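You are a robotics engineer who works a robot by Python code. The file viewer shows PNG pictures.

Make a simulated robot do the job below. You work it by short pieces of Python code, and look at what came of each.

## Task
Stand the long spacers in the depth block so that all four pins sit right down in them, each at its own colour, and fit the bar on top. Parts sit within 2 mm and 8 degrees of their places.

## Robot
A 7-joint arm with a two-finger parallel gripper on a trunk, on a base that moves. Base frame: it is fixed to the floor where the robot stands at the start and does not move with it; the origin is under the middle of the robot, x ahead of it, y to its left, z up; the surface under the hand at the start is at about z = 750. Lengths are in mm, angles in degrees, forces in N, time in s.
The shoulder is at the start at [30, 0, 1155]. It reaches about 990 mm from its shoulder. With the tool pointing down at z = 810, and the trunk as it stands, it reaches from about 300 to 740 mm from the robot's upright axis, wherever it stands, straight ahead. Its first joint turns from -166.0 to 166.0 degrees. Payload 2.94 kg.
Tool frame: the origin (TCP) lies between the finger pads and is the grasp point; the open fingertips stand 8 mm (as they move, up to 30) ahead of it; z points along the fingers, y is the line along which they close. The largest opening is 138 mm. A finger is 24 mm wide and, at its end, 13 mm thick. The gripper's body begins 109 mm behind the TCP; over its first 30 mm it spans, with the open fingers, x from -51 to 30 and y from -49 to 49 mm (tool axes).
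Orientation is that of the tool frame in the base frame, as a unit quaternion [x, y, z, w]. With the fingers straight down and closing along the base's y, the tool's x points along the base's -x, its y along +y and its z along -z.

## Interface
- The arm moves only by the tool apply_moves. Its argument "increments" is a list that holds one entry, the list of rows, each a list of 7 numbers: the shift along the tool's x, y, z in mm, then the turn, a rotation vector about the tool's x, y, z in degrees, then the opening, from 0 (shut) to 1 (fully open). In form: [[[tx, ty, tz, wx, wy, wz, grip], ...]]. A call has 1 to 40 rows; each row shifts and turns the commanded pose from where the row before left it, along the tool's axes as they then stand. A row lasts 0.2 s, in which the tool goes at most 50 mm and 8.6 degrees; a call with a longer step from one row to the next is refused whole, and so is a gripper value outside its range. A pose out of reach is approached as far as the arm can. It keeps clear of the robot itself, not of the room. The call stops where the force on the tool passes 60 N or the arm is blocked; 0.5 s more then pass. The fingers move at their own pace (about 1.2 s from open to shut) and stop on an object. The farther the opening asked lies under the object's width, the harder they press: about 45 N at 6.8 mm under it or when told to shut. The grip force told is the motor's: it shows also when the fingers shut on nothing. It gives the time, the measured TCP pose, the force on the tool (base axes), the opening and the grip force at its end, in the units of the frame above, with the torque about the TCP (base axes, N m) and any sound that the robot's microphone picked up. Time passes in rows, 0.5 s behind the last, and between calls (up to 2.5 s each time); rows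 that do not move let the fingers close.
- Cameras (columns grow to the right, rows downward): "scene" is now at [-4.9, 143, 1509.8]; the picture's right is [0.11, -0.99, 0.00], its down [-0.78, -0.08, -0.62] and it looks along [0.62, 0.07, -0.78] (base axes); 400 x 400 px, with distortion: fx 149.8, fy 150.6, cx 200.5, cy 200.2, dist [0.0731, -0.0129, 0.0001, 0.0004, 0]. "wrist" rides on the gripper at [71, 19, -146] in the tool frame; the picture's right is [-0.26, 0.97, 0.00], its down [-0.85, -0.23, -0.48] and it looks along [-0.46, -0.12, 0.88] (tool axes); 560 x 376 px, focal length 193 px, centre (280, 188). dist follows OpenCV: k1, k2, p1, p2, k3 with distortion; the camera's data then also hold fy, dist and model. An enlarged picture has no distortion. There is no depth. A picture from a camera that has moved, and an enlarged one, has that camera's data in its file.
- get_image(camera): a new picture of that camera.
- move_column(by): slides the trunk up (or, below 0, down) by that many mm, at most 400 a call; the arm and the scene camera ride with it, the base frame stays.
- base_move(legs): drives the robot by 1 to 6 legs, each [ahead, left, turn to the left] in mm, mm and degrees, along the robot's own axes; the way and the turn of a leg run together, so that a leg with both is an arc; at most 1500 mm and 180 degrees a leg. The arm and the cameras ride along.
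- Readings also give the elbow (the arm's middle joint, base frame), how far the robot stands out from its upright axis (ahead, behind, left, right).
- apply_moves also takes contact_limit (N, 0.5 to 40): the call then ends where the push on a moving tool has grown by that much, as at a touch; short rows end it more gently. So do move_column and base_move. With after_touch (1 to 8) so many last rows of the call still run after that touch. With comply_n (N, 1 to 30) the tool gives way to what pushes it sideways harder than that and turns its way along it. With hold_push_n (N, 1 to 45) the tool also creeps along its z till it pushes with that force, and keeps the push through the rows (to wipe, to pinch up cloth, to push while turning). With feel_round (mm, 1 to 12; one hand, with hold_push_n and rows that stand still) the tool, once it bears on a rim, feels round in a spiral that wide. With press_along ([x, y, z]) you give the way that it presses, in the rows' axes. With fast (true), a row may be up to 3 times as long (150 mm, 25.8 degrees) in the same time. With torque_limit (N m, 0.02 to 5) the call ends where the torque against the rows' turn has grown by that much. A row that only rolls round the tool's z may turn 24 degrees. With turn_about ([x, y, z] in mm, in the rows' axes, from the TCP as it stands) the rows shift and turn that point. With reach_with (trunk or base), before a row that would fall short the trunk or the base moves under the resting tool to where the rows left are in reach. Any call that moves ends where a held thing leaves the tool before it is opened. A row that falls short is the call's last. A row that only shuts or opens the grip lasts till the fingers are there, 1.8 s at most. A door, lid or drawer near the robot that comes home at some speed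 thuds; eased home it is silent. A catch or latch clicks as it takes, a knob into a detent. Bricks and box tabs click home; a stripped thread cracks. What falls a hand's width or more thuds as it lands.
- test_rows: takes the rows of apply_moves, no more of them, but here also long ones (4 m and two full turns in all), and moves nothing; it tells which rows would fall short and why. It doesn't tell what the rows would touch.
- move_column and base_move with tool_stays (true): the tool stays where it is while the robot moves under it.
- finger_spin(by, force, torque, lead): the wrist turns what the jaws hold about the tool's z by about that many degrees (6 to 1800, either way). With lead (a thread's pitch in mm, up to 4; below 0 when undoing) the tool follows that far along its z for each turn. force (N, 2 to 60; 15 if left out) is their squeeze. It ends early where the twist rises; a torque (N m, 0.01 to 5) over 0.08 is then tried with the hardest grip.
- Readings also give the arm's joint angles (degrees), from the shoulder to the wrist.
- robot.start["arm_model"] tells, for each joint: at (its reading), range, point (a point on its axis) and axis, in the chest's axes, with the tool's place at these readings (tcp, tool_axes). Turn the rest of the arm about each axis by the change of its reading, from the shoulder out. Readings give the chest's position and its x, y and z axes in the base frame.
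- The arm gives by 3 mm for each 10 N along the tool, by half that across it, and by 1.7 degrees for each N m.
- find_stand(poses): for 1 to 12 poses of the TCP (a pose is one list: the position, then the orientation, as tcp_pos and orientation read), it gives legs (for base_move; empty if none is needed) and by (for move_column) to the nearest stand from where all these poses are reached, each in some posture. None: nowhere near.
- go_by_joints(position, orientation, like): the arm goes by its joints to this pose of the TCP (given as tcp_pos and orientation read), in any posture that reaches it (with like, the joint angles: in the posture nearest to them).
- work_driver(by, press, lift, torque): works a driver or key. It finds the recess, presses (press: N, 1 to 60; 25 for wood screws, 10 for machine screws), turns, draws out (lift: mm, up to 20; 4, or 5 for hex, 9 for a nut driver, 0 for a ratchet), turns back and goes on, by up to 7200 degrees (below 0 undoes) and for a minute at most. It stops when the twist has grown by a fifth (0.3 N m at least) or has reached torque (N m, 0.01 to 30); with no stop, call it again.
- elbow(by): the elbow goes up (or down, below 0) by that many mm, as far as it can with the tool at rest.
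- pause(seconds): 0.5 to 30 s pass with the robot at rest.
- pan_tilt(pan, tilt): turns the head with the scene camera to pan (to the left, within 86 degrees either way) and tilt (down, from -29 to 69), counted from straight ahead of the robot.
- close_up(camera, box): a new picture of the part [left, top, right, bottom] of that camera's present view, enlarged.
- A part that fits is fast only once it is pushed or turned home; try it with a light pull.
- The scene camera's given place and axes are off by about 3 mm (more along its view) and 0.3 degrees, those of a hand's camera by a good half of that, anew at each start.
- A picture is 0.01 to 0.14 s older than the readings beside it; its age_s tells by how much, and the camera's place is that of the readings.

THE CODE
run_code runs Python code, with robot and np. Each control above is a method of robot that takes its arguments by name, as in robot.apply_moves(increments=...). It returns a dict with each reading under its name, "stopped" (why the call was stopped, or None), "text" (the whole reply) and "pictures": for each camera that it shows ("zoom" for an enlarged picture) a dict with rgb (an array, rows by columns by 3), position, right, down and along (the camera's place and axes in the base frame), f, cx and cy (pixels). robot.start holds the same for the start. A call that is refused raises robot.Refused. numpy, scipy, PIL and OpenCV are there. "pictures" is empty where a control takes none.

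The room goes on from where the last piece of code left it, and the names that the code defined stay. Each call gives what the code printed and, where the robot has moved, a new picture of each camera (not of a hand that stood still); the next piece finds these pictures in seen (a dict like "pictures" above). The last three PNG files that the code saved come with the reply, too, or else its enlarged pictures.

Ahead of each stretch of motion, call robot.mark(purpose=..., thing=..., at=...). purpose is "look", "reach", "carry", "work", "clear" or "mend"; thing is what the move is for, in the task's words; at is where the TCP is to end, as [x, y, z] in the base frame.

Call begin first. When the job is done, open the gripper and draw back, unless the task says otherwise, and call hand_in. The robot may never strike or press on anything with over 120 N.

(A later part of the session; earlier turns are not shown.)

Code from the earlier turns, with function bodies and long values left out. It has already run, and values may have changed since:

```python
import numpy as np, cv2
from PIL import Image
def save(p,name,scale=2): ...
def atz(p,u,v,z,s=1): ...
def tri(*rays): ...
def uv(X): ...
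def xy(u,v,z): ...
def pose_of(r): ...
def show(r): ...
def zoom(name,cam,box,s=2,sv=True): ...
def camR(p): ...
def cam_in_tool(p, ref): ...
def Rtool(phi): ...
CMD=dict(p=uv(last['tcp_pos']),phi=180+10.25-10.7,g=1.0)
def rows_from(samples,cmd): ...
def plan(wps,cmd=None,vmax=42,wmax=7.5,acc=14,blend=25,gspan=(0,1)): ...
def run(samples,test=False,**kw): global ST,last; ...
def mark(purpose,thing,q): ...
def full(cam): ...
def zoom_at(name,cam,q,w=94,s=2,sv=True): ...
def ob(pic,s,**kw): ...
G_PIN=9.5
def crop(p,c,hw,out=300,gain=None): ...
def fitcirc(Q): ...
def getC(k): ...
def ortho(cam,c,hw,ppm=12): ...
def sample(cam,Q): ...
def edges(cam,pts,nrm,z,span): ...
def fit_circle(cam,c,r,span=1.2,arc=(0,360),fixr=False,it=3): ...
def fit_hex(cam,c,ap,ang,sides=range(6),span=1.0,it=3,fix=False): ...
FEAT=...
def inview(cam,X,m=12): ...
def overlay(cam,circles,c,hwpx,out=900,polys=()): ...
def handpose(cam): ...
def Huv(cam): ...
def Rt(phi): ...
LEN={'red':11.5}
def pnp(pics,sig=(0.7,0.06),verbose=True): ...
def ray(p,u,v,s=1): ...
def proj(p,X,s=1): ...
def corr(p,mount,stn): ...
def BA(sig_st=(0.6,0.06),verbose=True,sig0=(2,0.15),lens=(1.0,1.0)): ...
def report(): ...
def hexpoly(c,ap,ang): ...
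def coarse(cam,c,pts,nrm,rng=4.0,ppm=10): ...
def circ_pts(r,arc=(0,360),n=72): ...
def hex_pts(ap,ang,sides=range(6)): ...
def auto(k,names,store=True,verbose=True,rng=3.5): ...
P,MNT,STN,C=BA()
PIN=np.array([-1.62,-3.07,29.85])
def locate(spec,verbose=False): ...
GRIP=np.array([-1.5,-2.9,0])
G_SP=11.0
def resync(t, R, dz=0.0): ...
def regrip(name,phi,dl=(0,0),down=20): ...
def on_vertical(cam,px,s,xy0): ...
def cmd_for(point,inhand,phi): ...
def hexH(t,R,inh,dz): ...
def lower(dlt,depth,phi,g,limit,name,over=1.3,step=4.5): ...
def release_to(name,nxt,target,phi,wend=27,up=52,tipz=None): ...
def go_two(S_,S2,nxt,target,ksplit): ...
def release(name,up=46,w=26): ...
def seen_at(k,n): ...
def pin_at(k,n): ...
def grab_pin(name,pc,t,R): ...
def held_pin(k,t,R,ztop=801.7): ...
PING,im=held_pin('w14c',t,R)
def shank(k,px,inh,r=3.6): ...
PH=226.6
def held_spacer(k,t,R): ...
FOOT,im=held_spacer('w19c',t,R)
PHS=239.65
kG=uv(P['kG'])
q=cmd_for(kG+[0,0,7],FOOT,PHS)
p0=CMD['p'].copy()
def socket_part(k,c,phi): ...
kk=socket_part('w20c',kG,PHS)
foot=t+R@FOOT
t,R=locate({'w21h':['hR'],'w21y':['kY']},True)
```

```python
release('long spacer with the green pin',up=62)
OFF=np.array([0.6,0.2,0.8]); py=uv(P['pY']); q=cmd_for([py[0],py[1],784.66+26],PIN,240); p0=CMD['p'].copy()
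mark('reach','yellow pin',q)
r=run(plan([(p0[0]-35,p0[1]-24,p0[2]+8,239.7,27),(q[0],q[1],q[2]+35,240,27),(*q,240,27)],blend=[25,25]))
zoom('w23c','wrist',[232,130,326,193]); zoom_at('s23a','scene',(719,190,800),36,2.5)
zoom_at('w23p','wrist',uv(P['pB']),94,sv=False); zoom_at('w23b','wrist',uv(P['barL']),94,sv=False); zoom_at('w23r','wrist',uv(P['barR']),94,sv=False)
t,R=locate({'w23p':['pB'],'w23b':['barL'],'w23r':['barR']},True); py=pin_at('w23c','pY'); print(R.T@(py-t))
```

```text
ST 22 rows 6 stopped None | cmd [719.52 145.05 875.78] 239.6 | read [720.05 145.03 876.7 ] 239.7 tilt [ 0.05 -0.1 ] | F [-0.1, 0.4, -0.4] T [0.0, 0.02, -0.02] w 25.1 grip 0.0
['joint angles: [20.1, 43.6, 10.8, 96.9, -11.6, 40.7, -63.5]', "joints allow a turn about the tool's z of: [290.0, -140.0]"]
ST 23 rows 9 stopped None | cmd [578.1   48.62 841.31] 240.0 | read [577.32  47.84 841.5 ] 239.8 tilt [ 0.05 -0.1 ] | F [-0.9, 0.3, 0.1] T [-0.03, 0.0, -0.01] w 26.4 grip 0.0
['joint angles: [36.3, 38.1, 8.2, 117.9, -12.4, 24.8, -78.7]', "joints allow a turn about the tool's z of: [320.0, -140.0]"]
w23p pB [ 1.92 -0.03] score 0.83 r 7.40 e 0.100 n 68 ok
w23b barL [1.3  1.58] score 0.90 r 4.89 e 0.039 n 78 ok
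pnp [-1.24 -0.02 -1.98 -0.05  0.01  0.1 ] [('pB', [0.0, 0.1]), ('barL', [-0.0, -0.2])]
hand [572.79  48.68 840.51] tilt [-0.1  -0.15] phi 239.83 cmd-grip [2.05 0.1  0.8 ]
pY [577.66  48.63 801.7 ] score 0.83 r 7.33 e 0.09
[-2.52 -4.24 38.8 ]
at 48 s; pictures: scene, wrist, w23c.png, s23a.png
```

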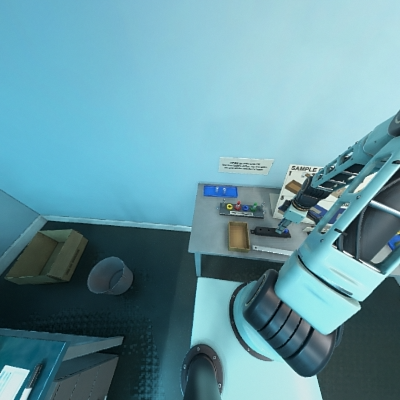

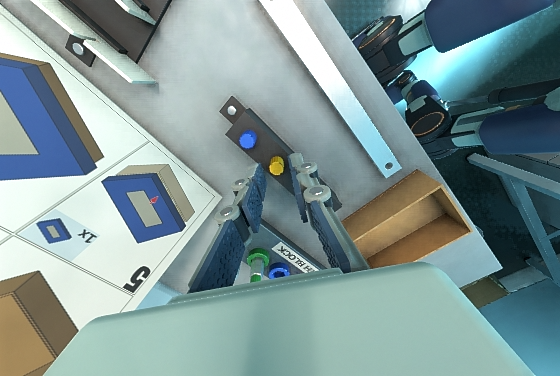

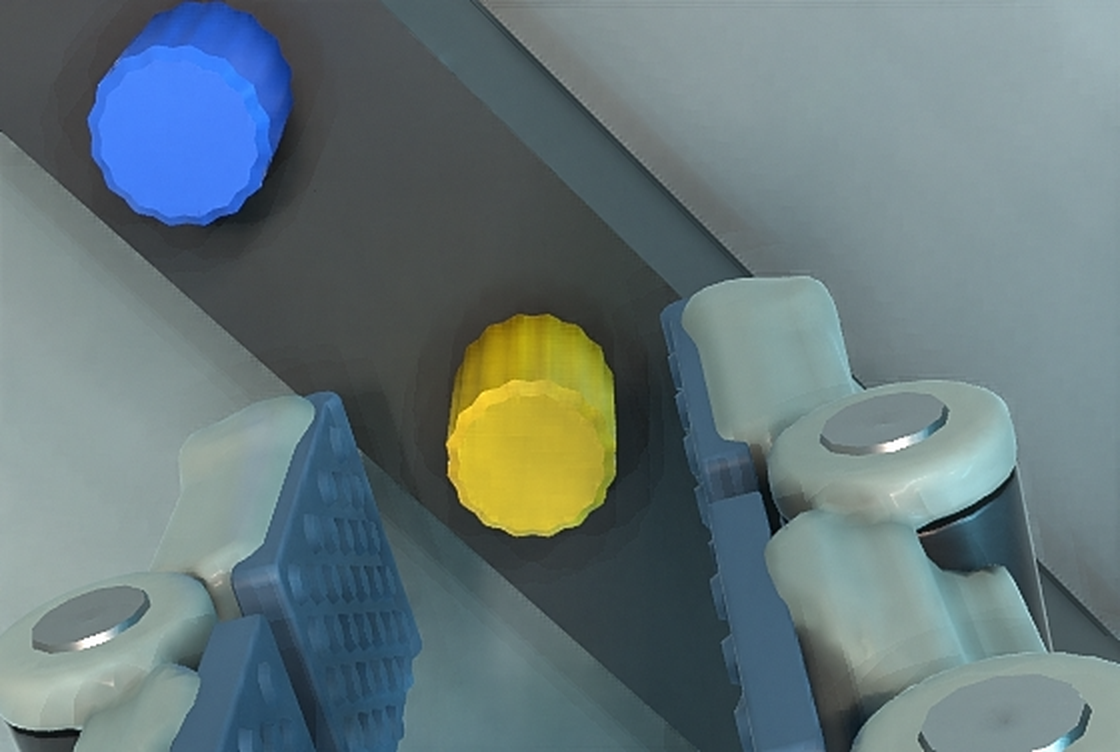

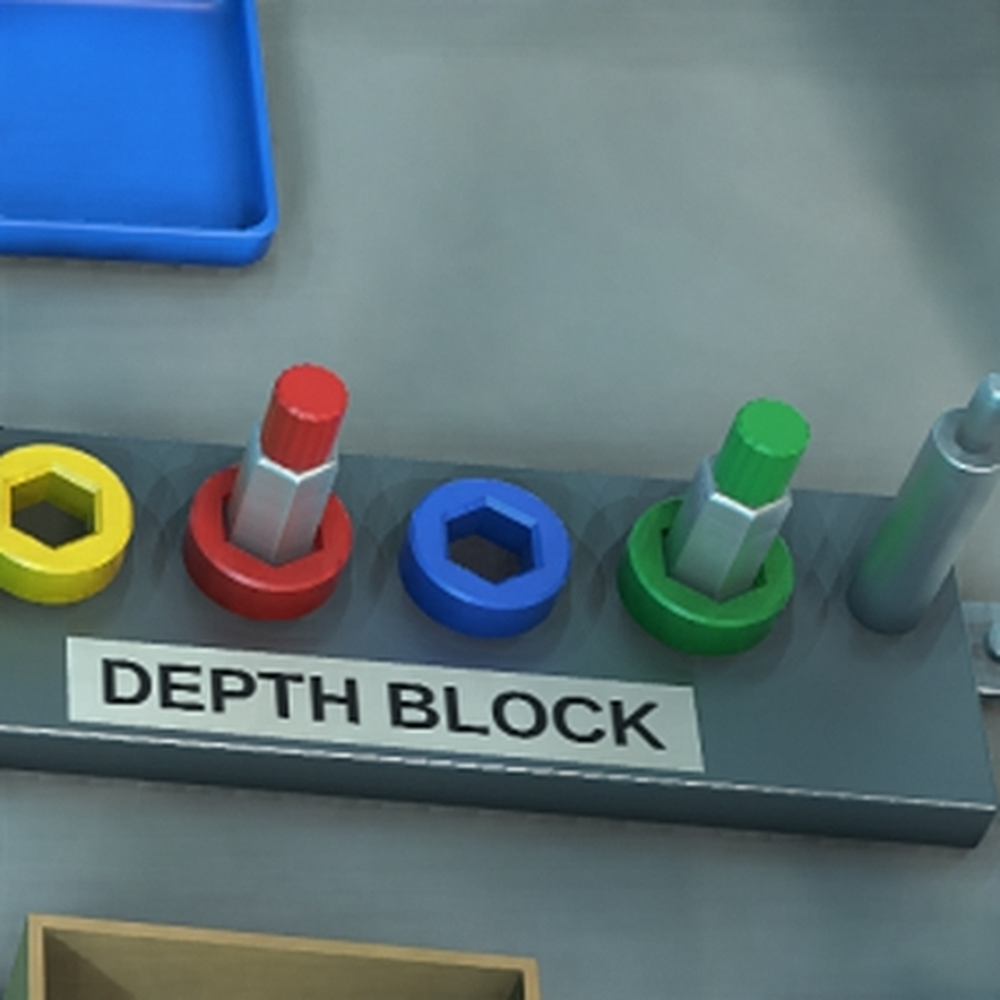

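```python
def grab_pin(name,pc,t,R,expect=(1.2,0.1,0.9)):
    e_now=CMD['p']-t-R@GRIP
    hb=t+R@PIN; dl=np.array([pc[0],pc[1],784.66+0.4])-hb+0.7*(np.array(expect)-e_now); print('move',dl)
    p0=CMD['p'].copy(); q=p0+dl; ph=CMD['phi']; mark('reach',name,q)
    S_=[(p0+[dl[0]*.7,dl[1]*.7,dl[2]*.22],ph,26/138),(p0+[dl[0],dl[1],dl[2]*.6],ph,25/138),(p0+[dl[0],dl[1],dl[2]*.88],ph,24/138),(q,ph,23/138),(q,ph,G_PIN/138)]
    return run(S_)
r=grab_pin('yellow pin',py,t,R)
zoom('w24c','wrist',[232,130,326,193],sv=False); zoom_at('w24p','wrist',uv(P['pB']),94,sv=False); zoom_at('w24b','wrist',uv(P['barL']),94,sv=False)
t,R=locate({'w24p':['pB'],'w24b':['barL']},True)
PINY,im=held_pin('w24c',t,R); Image.fromarray(im).save('chk.png')
```

```text
move [  0.85   0.16 -25.53]
ST 24 rows 5 stopped None | cmd [578.95  48.79 815.78] 240.0 | read [577.86  48.55 817.  ] 239.8 tilt [-0.1  -0.05] | F [0.8, -0.3, 0.0] T [-0.02, 0.03, 0.03] w 14.9 grip 26.7
['joint angles: [35.3, 41.8, 7.2, 117.1, -13.2, 22.0, -78.0]', "joints allow a turn about the tool's z of: [320.0, -140.0]"]
w24p pB [2.44 0.06] score 0.84 r 7.37 e 0.098 n 71 ok
w24b barL [1.86 1.08] score 0.89 r 4.87 e 0.039 n 78 ok
pnp [-1.9  -0.29 -1.24 -0.03  0.02  0.02] [('pB', [0.0, 0.0]), ('barL', [-0.0, -0.0])]
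hand [573.86  49.15 815.34] tilt [-0.2  -0.06] phi 239.91 cmd-grip [ 1.84 -0.2   0.45]
held pin [576.95  48.8  801.7 ] score 0.64 e 0.10 head underside in hand [-1.33 -2.92 30.67]
at 50 s; pictures: scene, wrist, chk.png
```

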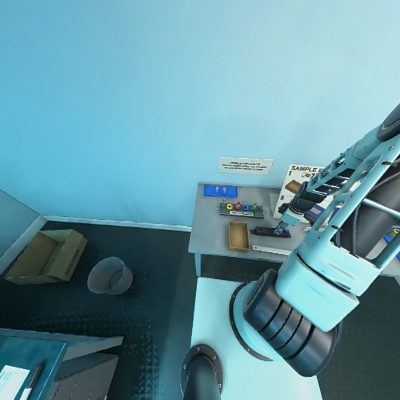

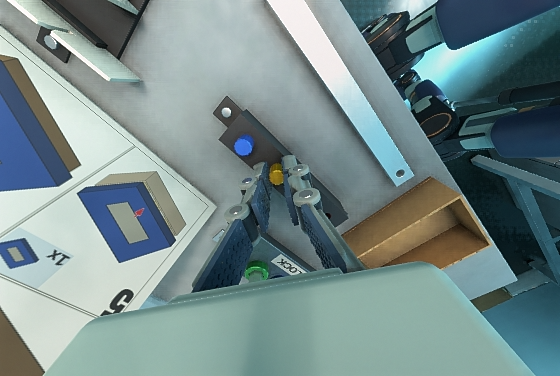

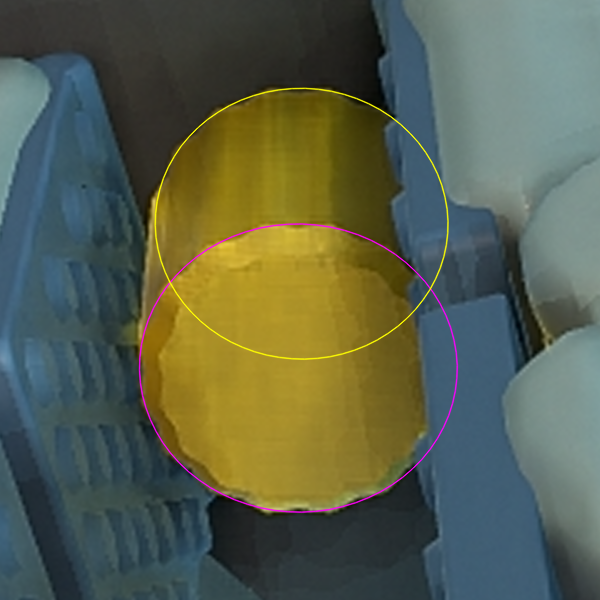

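```python
tgt=(*CMD['p'][:2],CMD['p'][2]+56,240,G_PIN); mark('carry','yellow pin',tgt)
r=run(plan([tgt]))
zoom('w25c','wrist',[232,130,326,193]); zoom_at('s25a','scene',(578,48,825),33,2.5)
```

```text
ST 25 rows 5 stopped None | cmd [578.95  48.79 871.78] 240.0 | read [578.96  48.96 873.9 ] 239.8 tilt [-0.1  -0.05] | F [0.2, 0.7, -0.8] T [0.02, -0.05, -0.01] w 14.9 grip 25.5
['joint angles: [37.5, 33.8, 9.9, 118.0, -11.6, 29.2, -79.4]', "joints allow a turn about the tool's z of: [320.0, -140.0]"]
at 51 s; pictures: scene, wrist, w25c.png, s25a.png
```

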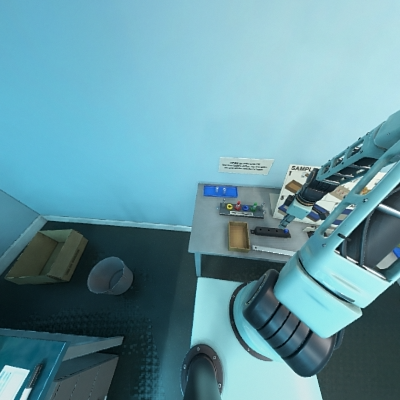

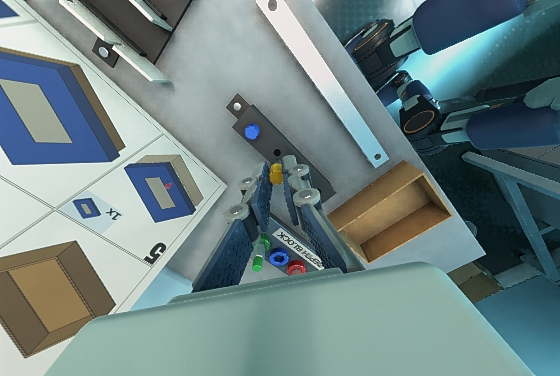

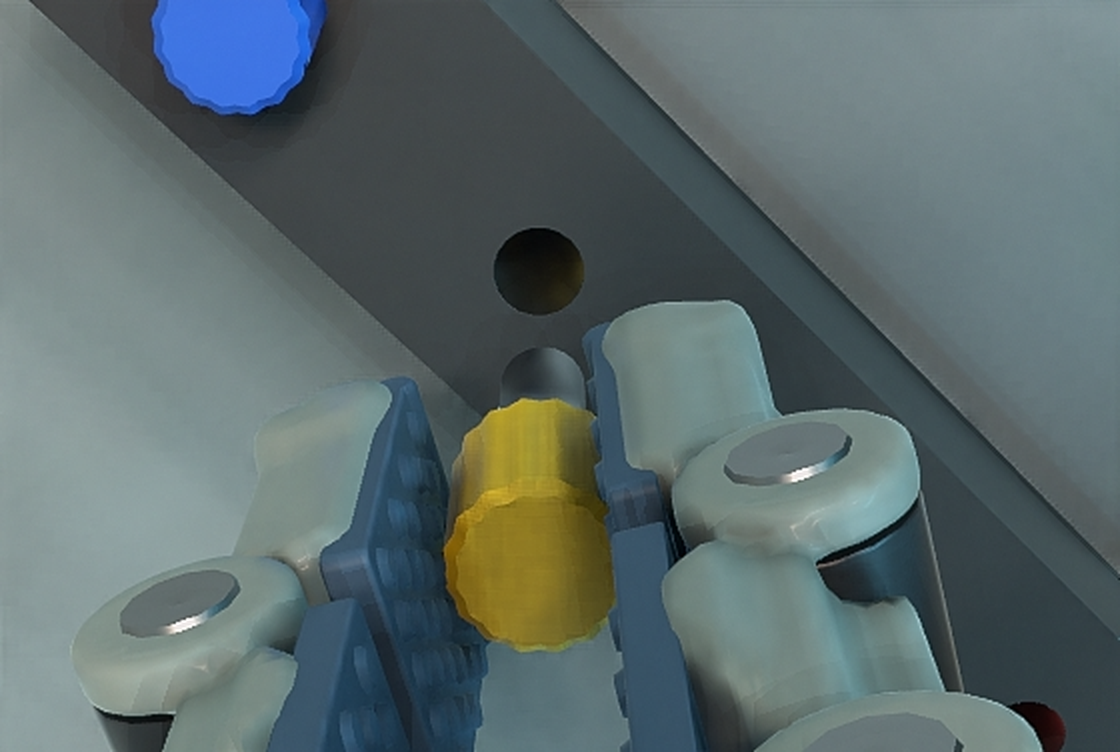

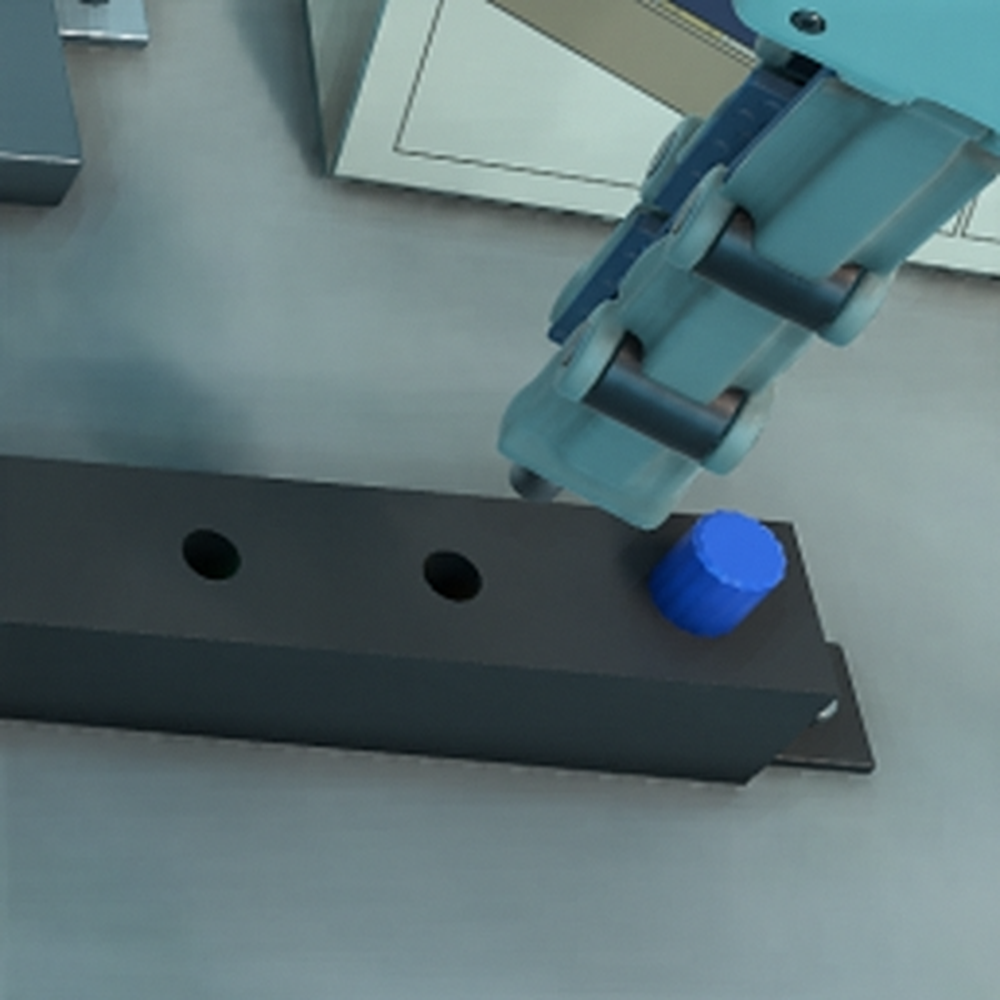

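```python
PINY[1]=-3.1
print('yellow',shank('w25c',(543,347),PINY,3.4),'head check',shank('w25c',(535,398),PINY,7.4))
print('green',shank('w15c',(545,400),PING,3.4))
```

```text
yellow (np.float64(23.09400750271215), array([ 1.92, -2.11, 53.76])) head check (np.float64(-0.11171278055064349), array([ 5.89, -1.46, 30.56]))
green (np.float64(17.330615954198446), array([-0.26, -2.45, 46.09]))
at 51 s; pictures: none, as the robot has not moved
```

```python
LEN['yellow']=23.2; PH=175.7; s2=uv(P['s2']); OFF=np.array([-0.1,1.6,0.8])
q=cmd_for(s2+[0,0,7.5],PINY+[0,0,LEN['yellow']],PH); p0=CMD['p'].copy(); print(q)
S_=plan([(p0[0]+30,p0[1]+38,912,234,G_PIN),(q[0]-45,q[1]-52,912,PH+2,G_PIN),(q[0],q[1],895,PH,G_PIN),(*q,PH,G_PIN)],blend=[30,35,25],acc=12)
for s_ in S_:
    Rr=Rt(s_[1]); ext=max((s_[0]+Rr@np.array([x,y,0]))[0] for x in(-51,30) for y in(-49,49)); print(s_[0],round(s_[1],1),'body u %.0f'%ext)
mark('carry','yellow pin',q)
r=run(S_)
zoom('w26c','wrist',[232,130,326,193]); zoom_at('s26a','scene',(845,350,812),33,2.5); zoom_at('w26s','wrist',uv(P['s3']),94,sv=False); zoom_at('w26k','wrist',uv(P['kY']),94,sv=False)
t,R=locate({'w26s':['s3'],'w26k':['kY']},True)
tip=t+R@(PINY+[0,0,LEN['yellow']]); hb=t+R@PINY; print('tip',tip,'s2',s2,'corr',s2[:2]-tip[:2])
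Image.fromarray(overlay(C['w26c'],[(*s2,4.26,(255,255,0)),(*(tip+[0,0,1]),3.95,(0,255,0)),(*hb,7.4,(0,255,255))],s2,70,900,[(hexpoly(s2-[0,0,0.6],8.5,-4.4),(255,0,0))])).save('chk.png')
```

```text
[848.57 363.13 854.89]
[582.15  52.83 876.06] 239.4 body u 650
[590.67  63.63 887.49] 237.7 body u 659
[605.49  82.12 904.13] 234.5 body u 675
[629.64 110.64 912.  ] 228.0 body u 700
[653.78 138.46 912.  ] 221.0 body u 724
[677.92 166.28 912.  ] 214.1 body u 748
[702.05 194.11 912.  ] 207.1 body u 770
[726.19 221.93 912.  ] 200.1 body u 791
[750.33 249.75 912.  ] 193.1 body u 811
[774.46 277.58 912.  ] 186.1 body u 830
[799.5  306.45 910.63] 179.8 body u 851
[824.71 335.56 904.  ] 176.8 body u 878
[843.62 357.41 892.95] 175.9 body u 898
[848.57 363.13 872.76] 175.7 body u 903
[848.57 363.13 859.35] 175.7 body u 903
[848.57 363.13 854.89] 175.7 body u 903
ST 26 rows 16 stopped None | cmd [848.57 363.13 854.89] 175.7 | read [849.46 363.5  855.1 ] 175.6 tilt [0.02 0.11] | F [0.2, 1.1, 0.0] T [0.05, -0.02, 0.01] w 14.9 grip 25.9
['joint angles: [-11.3, 62.9, -3.2, 60.3, 3.5, 56.9, 11.9]', "joints allow a turn about the tool's z of: [180.0, -210.0]"]
w26s s3 [-0.17 -0.37] score 0.90 r 4.28 e 0.040 n 88 ok
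w26k kY [-0.59 -0.49] score 0.85 r 10.41 e 0.011 n 90 ok
pnp [ 0.31  0.13 -0.72  0.02 -0.01 -0.  ] [('s3', [-0.0, -0.0]), ('kY', [0.0, 0.0])]
hand [848.81 364.56 853.93] tilt [0.12 0.02] phi 175.68 cmd-grip [-1.52  1.58  0.96]
tip [850.01 361.39 800.06] s2 [848.48 361.35 792.72] corr [-1.53 -0.04]
at 55 s; pictures: scene, wrist, w26c.png, s26a.png, chk.png
```

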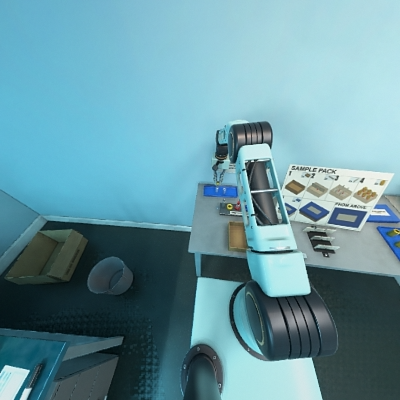

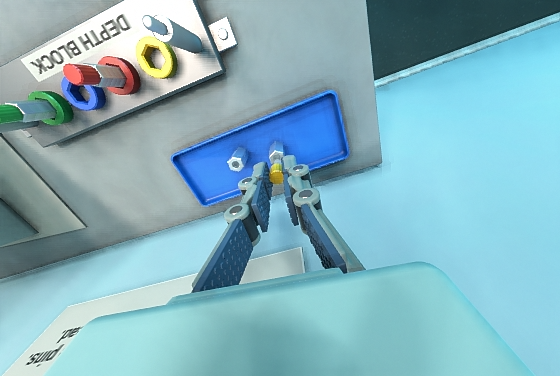

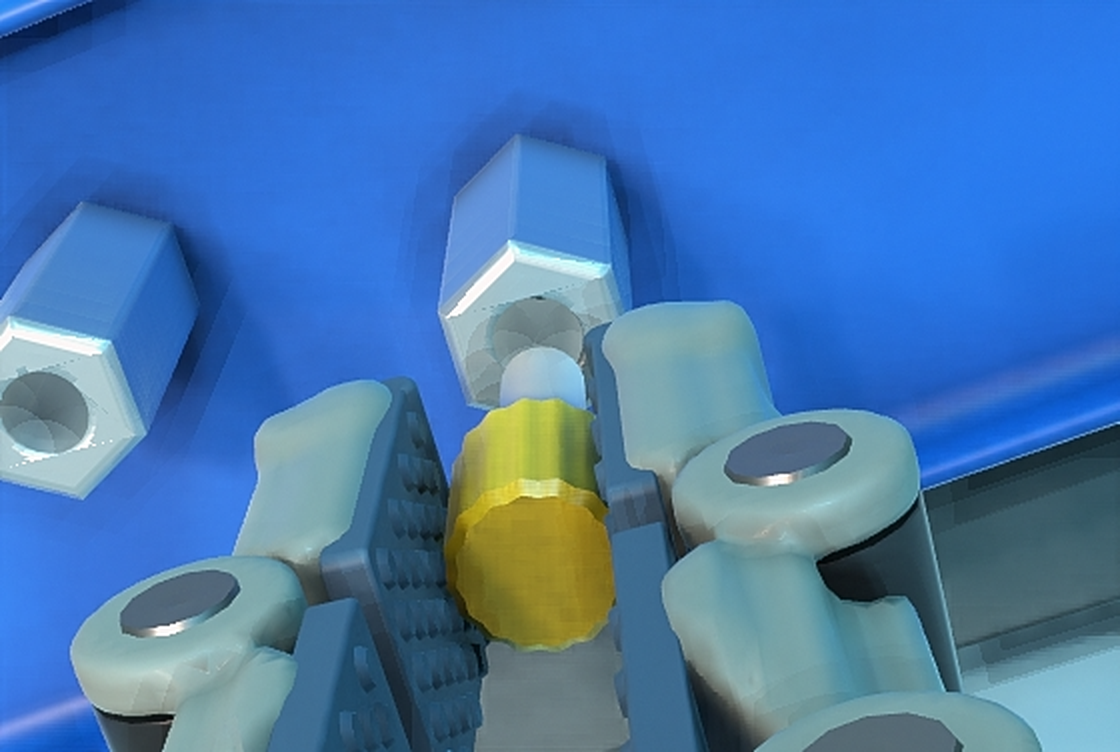

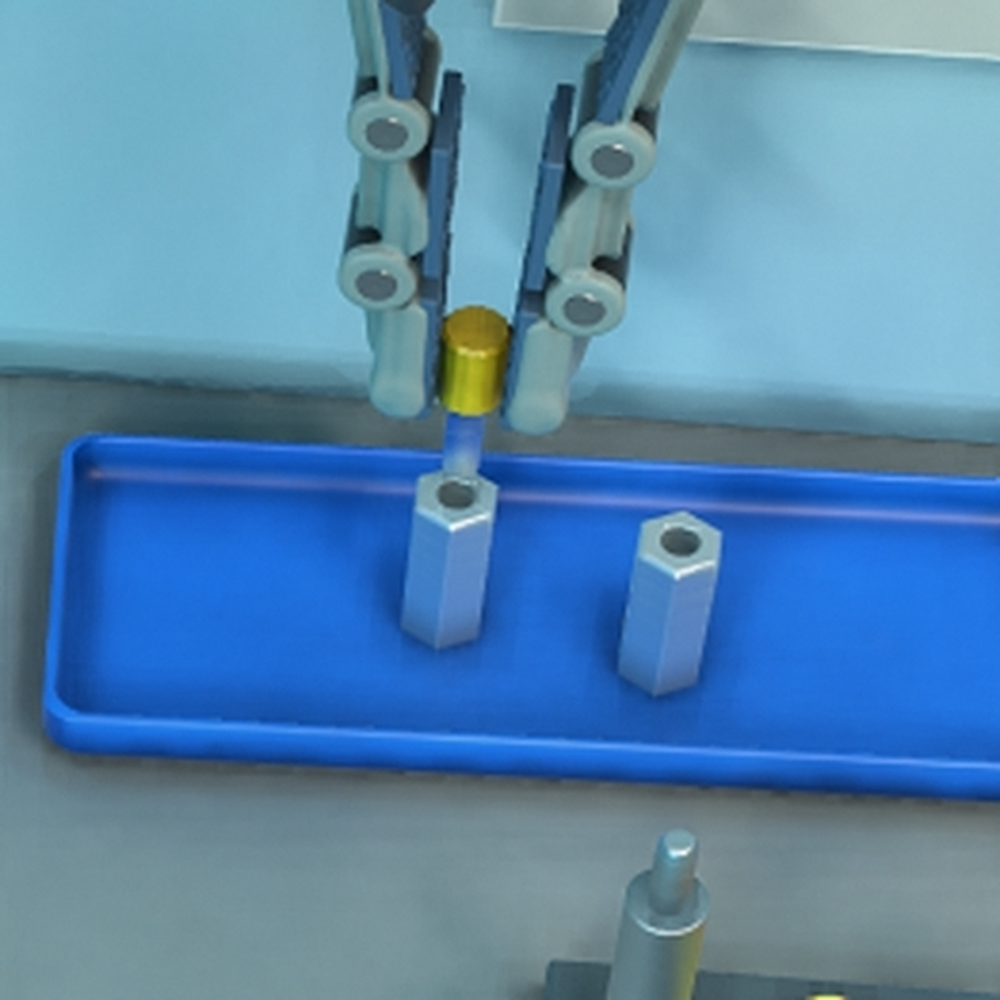

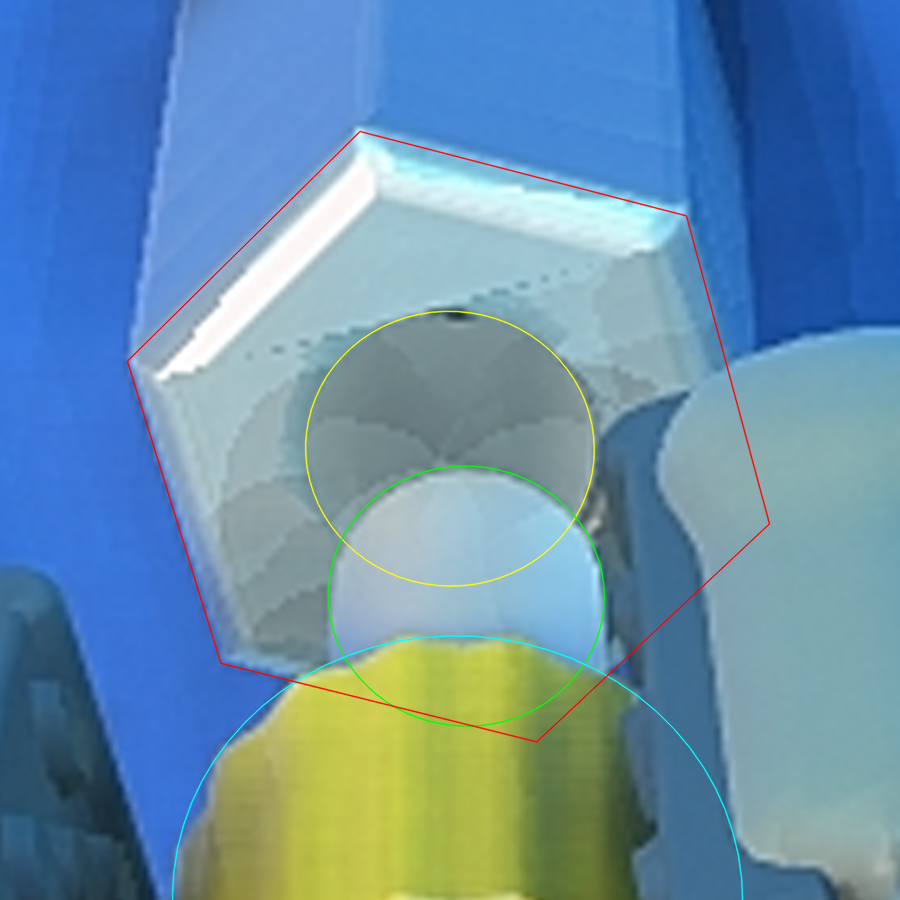

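```python
r=lower((-0.75,0.0),hb[2]-793.3,PH,G_PIN,3,'yellow pin',over=1.8)
zoom('w27c','wrist',[232,130,326,193]); zoom_at('s27a','scene',(845,350,800),33,2.5); zoom_at('w27s','wrist',uv(P['s3']),94,sv=False); zoom_at('w27k','wrist',uv(P['kY']),94,sv=False)
t,R=locate({'w27s':['s3'],'w27k':['kY']},True); print('head underside',t+R@PINY)
```

```text
ST 27 rows 11 stopped None | cmd [847.82 363.13 823.13] 175.7 | read [848.83 363.93 825.3 ] 175.6 tilt [0.02 0.11] | F [-0.4, -0.9, 3.1] T [0.01, 0.0, 0.01] w 14.9 grip 25.6
['joint angles: [-11.3, 65.7, -3.1, 60.0, 3.5, 54.4, 11.8]', "joints allow a turn about the tool's z of: [180.0, -210.0]"]
w27s s3 [0.45 0.69] score 0.90 r 4.26 e 0.040 n 89 ok
w27k kY [0.2  0.63] score 0.86 r 10.40 e 0.010 n 90 ok
pnp [-0.14 -0.85 -0.4  -0.01  0.   -0.01] [('s3', [-0.0, -0.0]), ('kY', [0.0, 0.0])]
hand [847.44 364.44 823.91] tilt [ 0.16 -0.02] phi 175.70 cmd-grip [-0.89  1.69 -0.79]
head underside [848.61 361.24 793.25]
at 58 s; pictures: scene, wrist, w27c.png, s27a.png
```

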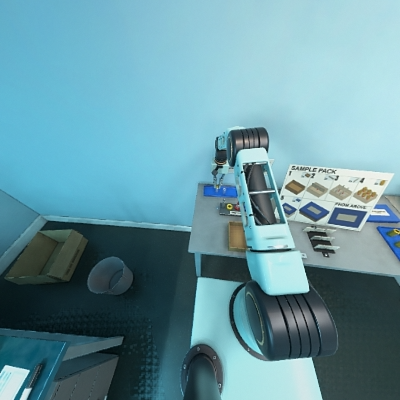

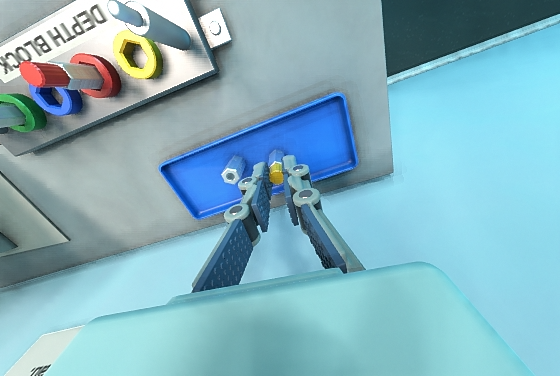

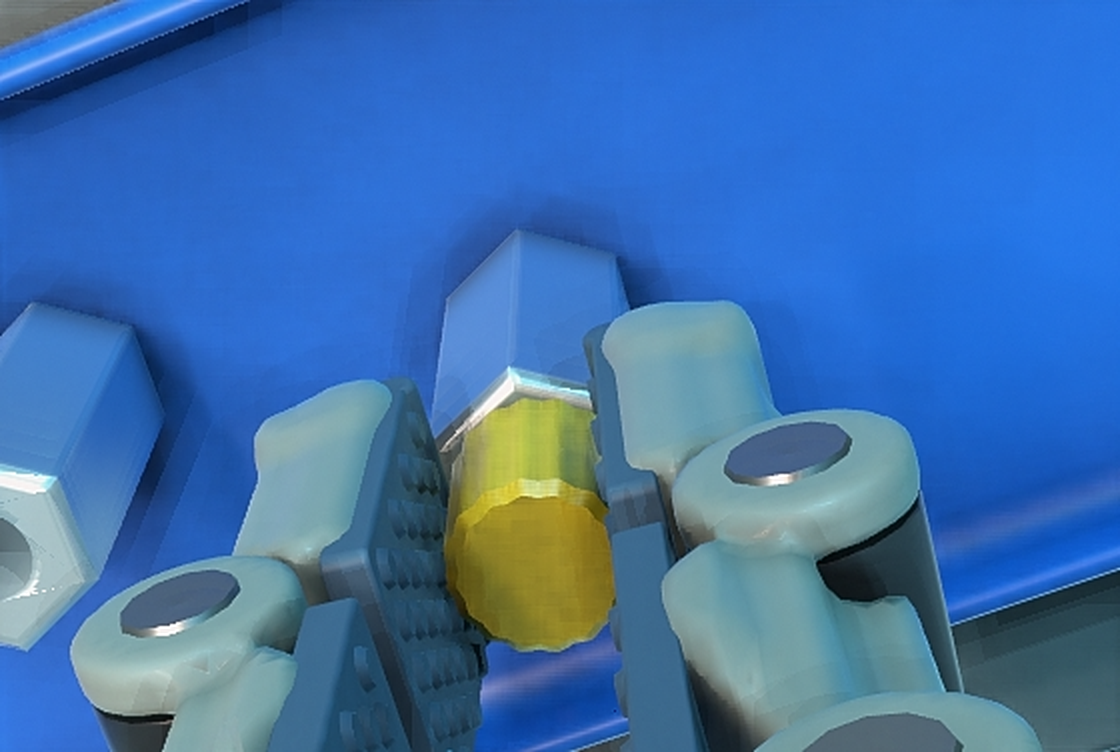

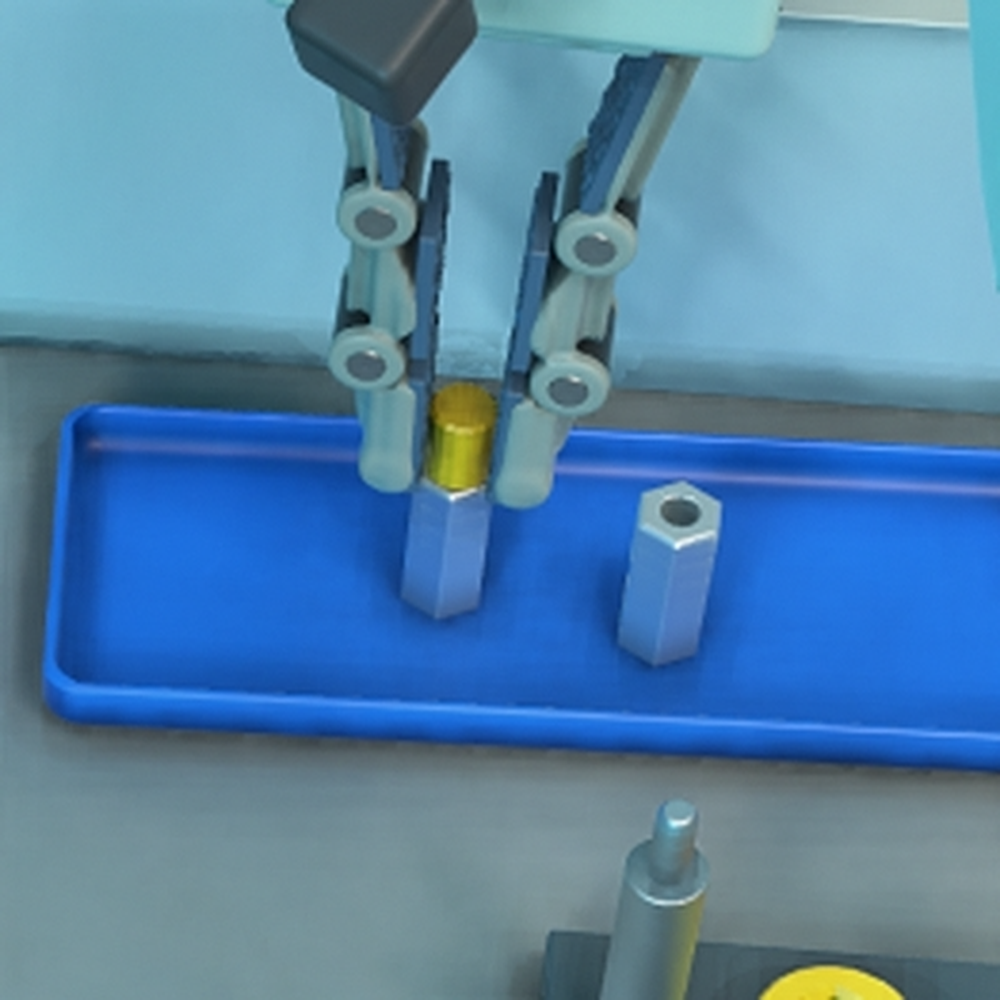

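```python
r=regrip('long spacer with the yellow pin',PH,dl=(0,0),down=20.2)
zoom('w28c','wrist',[232,135,326,198],sv=False); zoom_at('w28s','wrist',uv(P['s3']),94,sv=False); zoom_at('w28k','wrist',uv(P['kY']),94,sv=False)
t,R=locate({'w28s':['s3'],'w28k':['kY']},True)
FOOT,im=held_spacer('w28c',t,R); Image.fromarray(im).save('chk.png')
```

```text
ST 28 rows 5 stopped None | cmd [847.82 363.13 802.93] 175.7 | read [848.75 362.42 803.4 ] 175.6 tilt [0. 0.] | F [-0.5, 0.3, -0.2] T [0.0, 0.03, -0.02] w 17.3 grip 31.7
['joint angles: [-11.2, 67.9, -3.0, 59.2, 3.6, 53.0, 11.8]', "joints allow a turn about the tool's z of: [180.0, -210.0]"]
w28s s3 [-0.07 -0.56] score 0.88 r 4.27 e 0.042 n 78 ok
w28k kY [-0.57 -0.63] score 0.85 r 10.42 e 0.011 n 90 ok
pnp [ 0.26  0.26 -0.64  0.01 -0.    0.01] [('s3', [0.0, -0.0]), ('kY', [-0.0, 0.0])]
hand [847.18 363.68 802.86] tilt [ 0.07 -0.02] phi 175.72 cmd-grip [-0.64  2.46  0.06]
foot in hand [-1.34 -2.98 49.57] score 0.76
at 60 s; pictures: scene, wrist, chk.png
```

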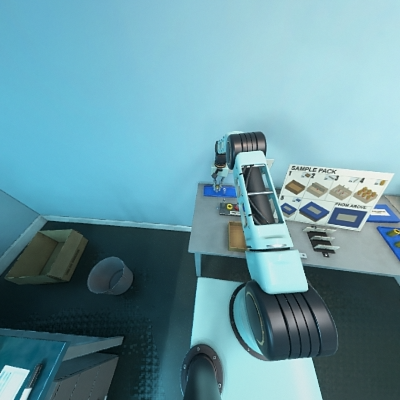

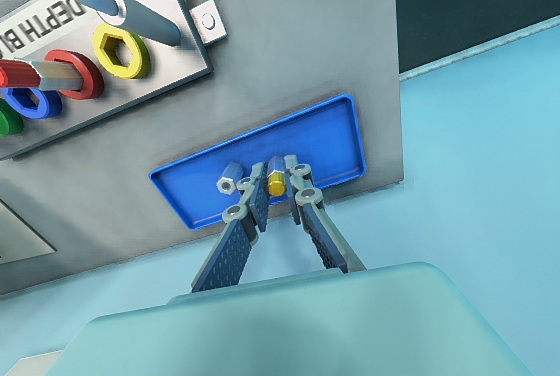

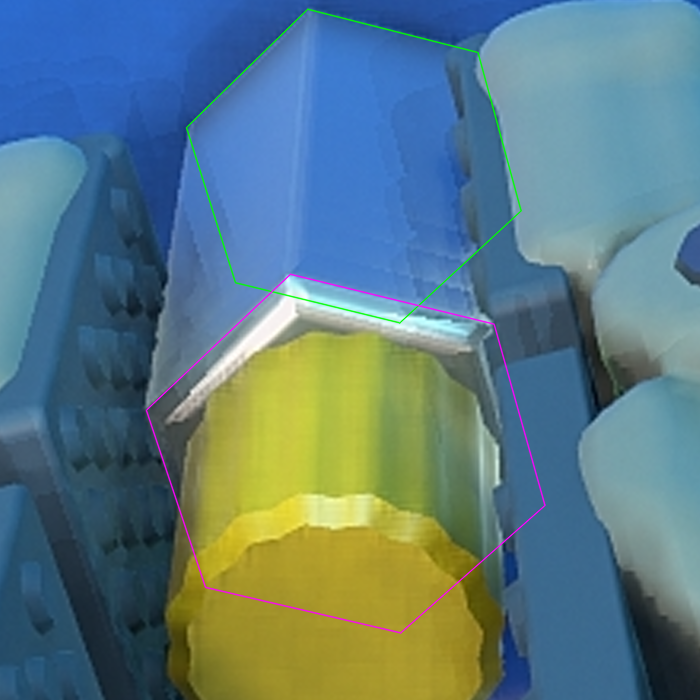

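```python
OFF=np.array([1.3,2.0,0.3]); kY=uv(P['kY']); q=cmd_for(kY+[0,0,7],FOOT,PHS); p0=CMD['p'].copy(); print(q)
S_=plan([(p0[0],p0[1],865,PH,G_SP),(p0[0]-28,p0[1]-17,884,PH+6,G_SP),(q[0],q[1],884,PHS,G_SP),(*q,PHS,G_SP)],blend=[25,20,25],wmax=8.2,acc=12)
for s_ in S_:
    Rr=Rt(s_[1]); ext=max((s_[0]+Rr@np.array([x,y,0]))[0] for x in(-51,30) for y in(-49,49)); print(s_[0],round(s_[1],1),'body u %.0f'%ext)
mark('carry','long spacer with the yellow pin',q)
r=run(S_)
zoom('w29c','wrist',[232,125,326,188],sv=False); zoom_at('s29a','scene',(719,280,800),33,2.5); zoom_at('w29k','wrist',uv(P['kB']),94,sv=False)
t,R=locate({'w29k':['kB']},True)
kk=socket_part('w29c',kY,PHS); foot=t+R@FOOT; print('foot',foot,'socket',kY,'corr',kY[:2]-foot[:2],kk[:2]-foot[:2])
Image.fromarray(overlay(C['w29c'],[(*kY,16.25,(0,255,255))],kY,110,900,[(hexpoly(kY,10.4,-0.35),(255,0,0)),(hexH(t,R,FOOT,-1.1),(255,0,255))])).save('chk.png')
```

```text
[720.   283.88 833.64]
[847.82 363.13 810.12] 175.7 body u 902
[847.82 363.13 829.32] 175.7 body u 902
[844.73 361.26 860.04] 176.4 body u 899
[818.87 345.51 882.77] 182.9 body u 872
[803.61 336.02 884.  ] 191.1 body u 863
[789.49 327.21 884.  ] 199.3 body u 854
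[775.36 318.41 884.  ] 207.5 body u 843
[761.24 309.6  884.  ] 215.7 body u 831
[747.12 300.79 884.  ] 223.9 body u 818
[733.   291.99 884.  ] 232.1 body u 803
[721.77 284.98 876.64] 238.6 body u 790
[720.   283.88 852.84] 239.6 body u 788
[720.   283.88 838.44] 239.6 body u 788
[720.   283.88 833.64] 239.6 body u 788
ST 29 rows 14 stopped None | cmd [720.   283.88 833.64] 239.6 | read [718.65 281.97 834.1 ] 239.3 tilt [-0.3   0.11] | F [0.5, -0.4, 0.1] T [0.02, 0.02, -0.05] w 17.3 grip 31.3
['joint angles: [4.5, 47.4, 10.2, 99.0, -13.1, 34.9, -46.7]', "joints allow a turn about the tool's z of: [270.0, -160.0]"]
w29k kB [ 2.06 -0.52] score 0.71 r 10.41 e 0.015 n 90 ok
pnp [-1.88  0.06 -0.36  0.    0.03 -0.  ] [('kB', [0.0, -0.0])]
hand [716.31 282.43 832.71] tilt [-0.18  0.02] phi 239.49 cmd-grip [0.43 1.63 0.94]
socket seen [718.89 281.8  776.78] score 0.73
foot [719.4  282.08 783.14] socket [718.69 281.7  776.78] corr [-0.71 -0.39] [-0.51 -0.29]
at 63 s; pictures: scene, wrist, s29a.png, chk.png
```

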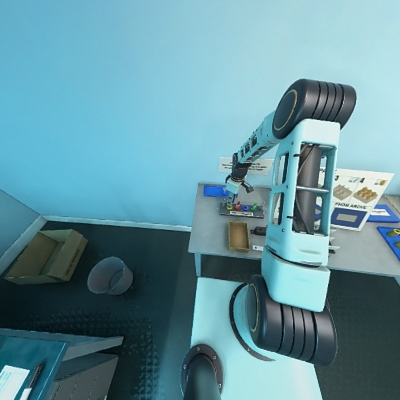

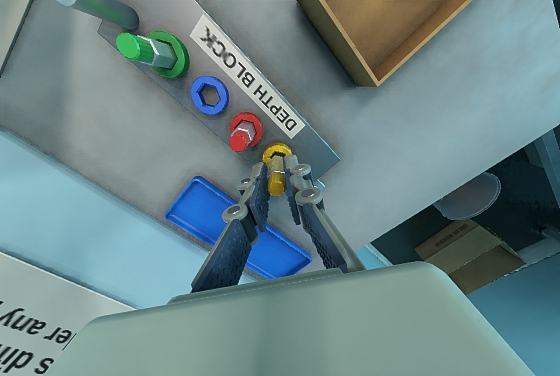

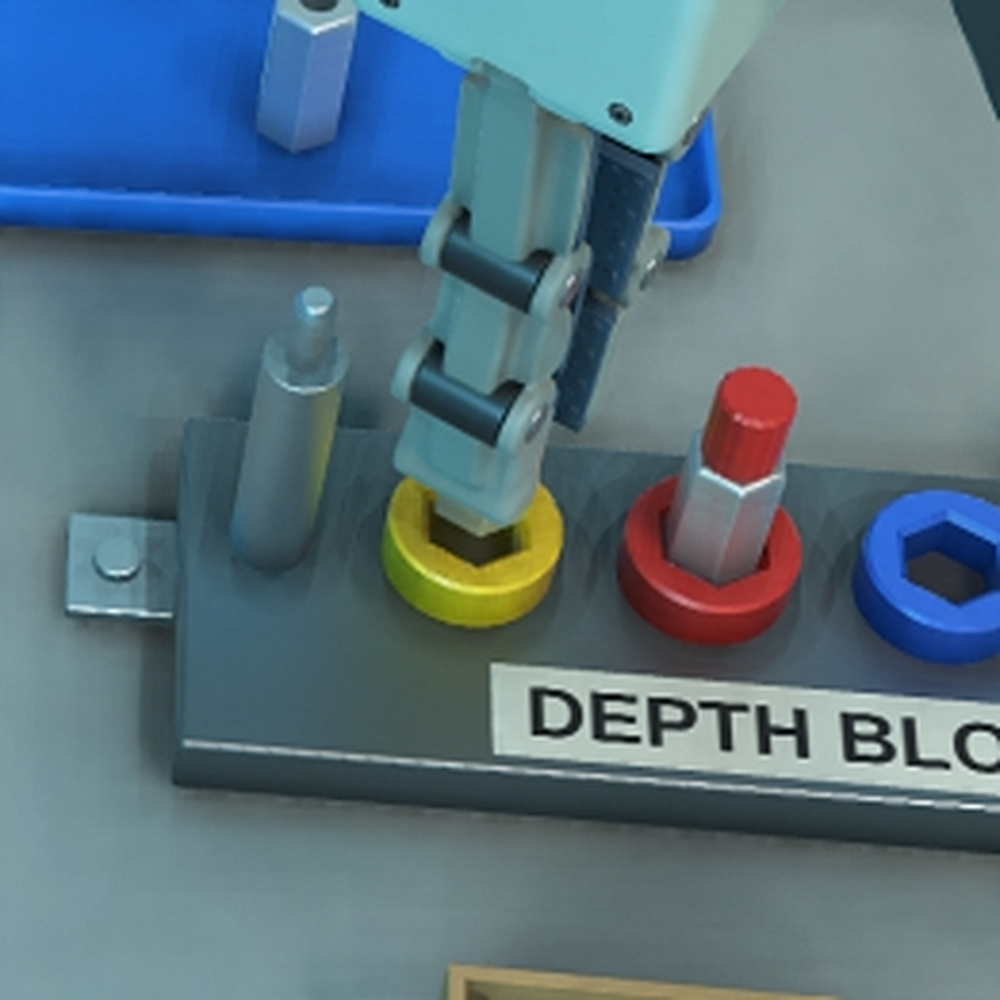

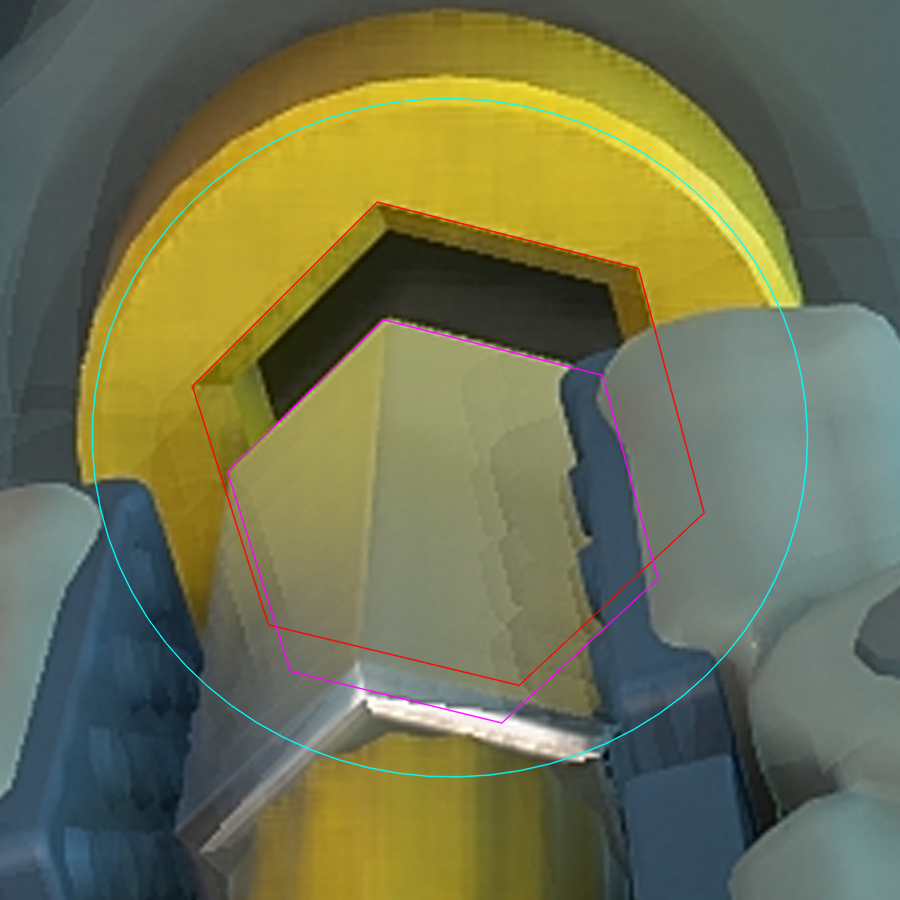

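```python
r=lower((-0.4,-0.25),foot[2]-765.0,PHS+0.1,G_SP,6,'long spacer with the yellow pin',over=1.8)
zoom('w30c','wrist',[232,135,326,198]); zoom_at('w30k','wrist',uv(P['kB']),94,sv=False)
t,R=locate({'w30k':['kB']},True); print('foot',t+R@FOOT,socket_part('w30c',kY,PHS))
```

```text
ST 30 rows 8 stopped None | cmd [719.6  283.63 813.71] 239.8 | read [719.44 283.45 816.6 ] 239.5 tilt [-0.31 -0.14] | F [-1.6, -2.0, 1.8] T [-0.07, 0.05, 0.02] w 17.3 grip 32.3
['joint angles: [4.0, 49.6, 9.6, 98.4, -13.6, 33.4, -46.2]', "joints allow a turn about the tool's z of: [270.0, -160.0]"]
w30k kB [1.51 0.41] score 0.68 r 10.36 e 0.011 n 90 ok
pnp [-1.24 -0.66 -0.21 -0.01  0.02 -0.01] [('kB', [0.0, -0.0])]
hand [716.05 282.21 814.05] tilt [-0.28 -0.11] phi 239.53 cmd-grip [ 0.29  1.59 -0.33]
socket seen [718.79 281.6  776.78] score 0.63
foot [719.05 281.76 764.47] [718.79 281.6  776.78]
at 65 s; pictures: scene, wrist, w30c.png
```

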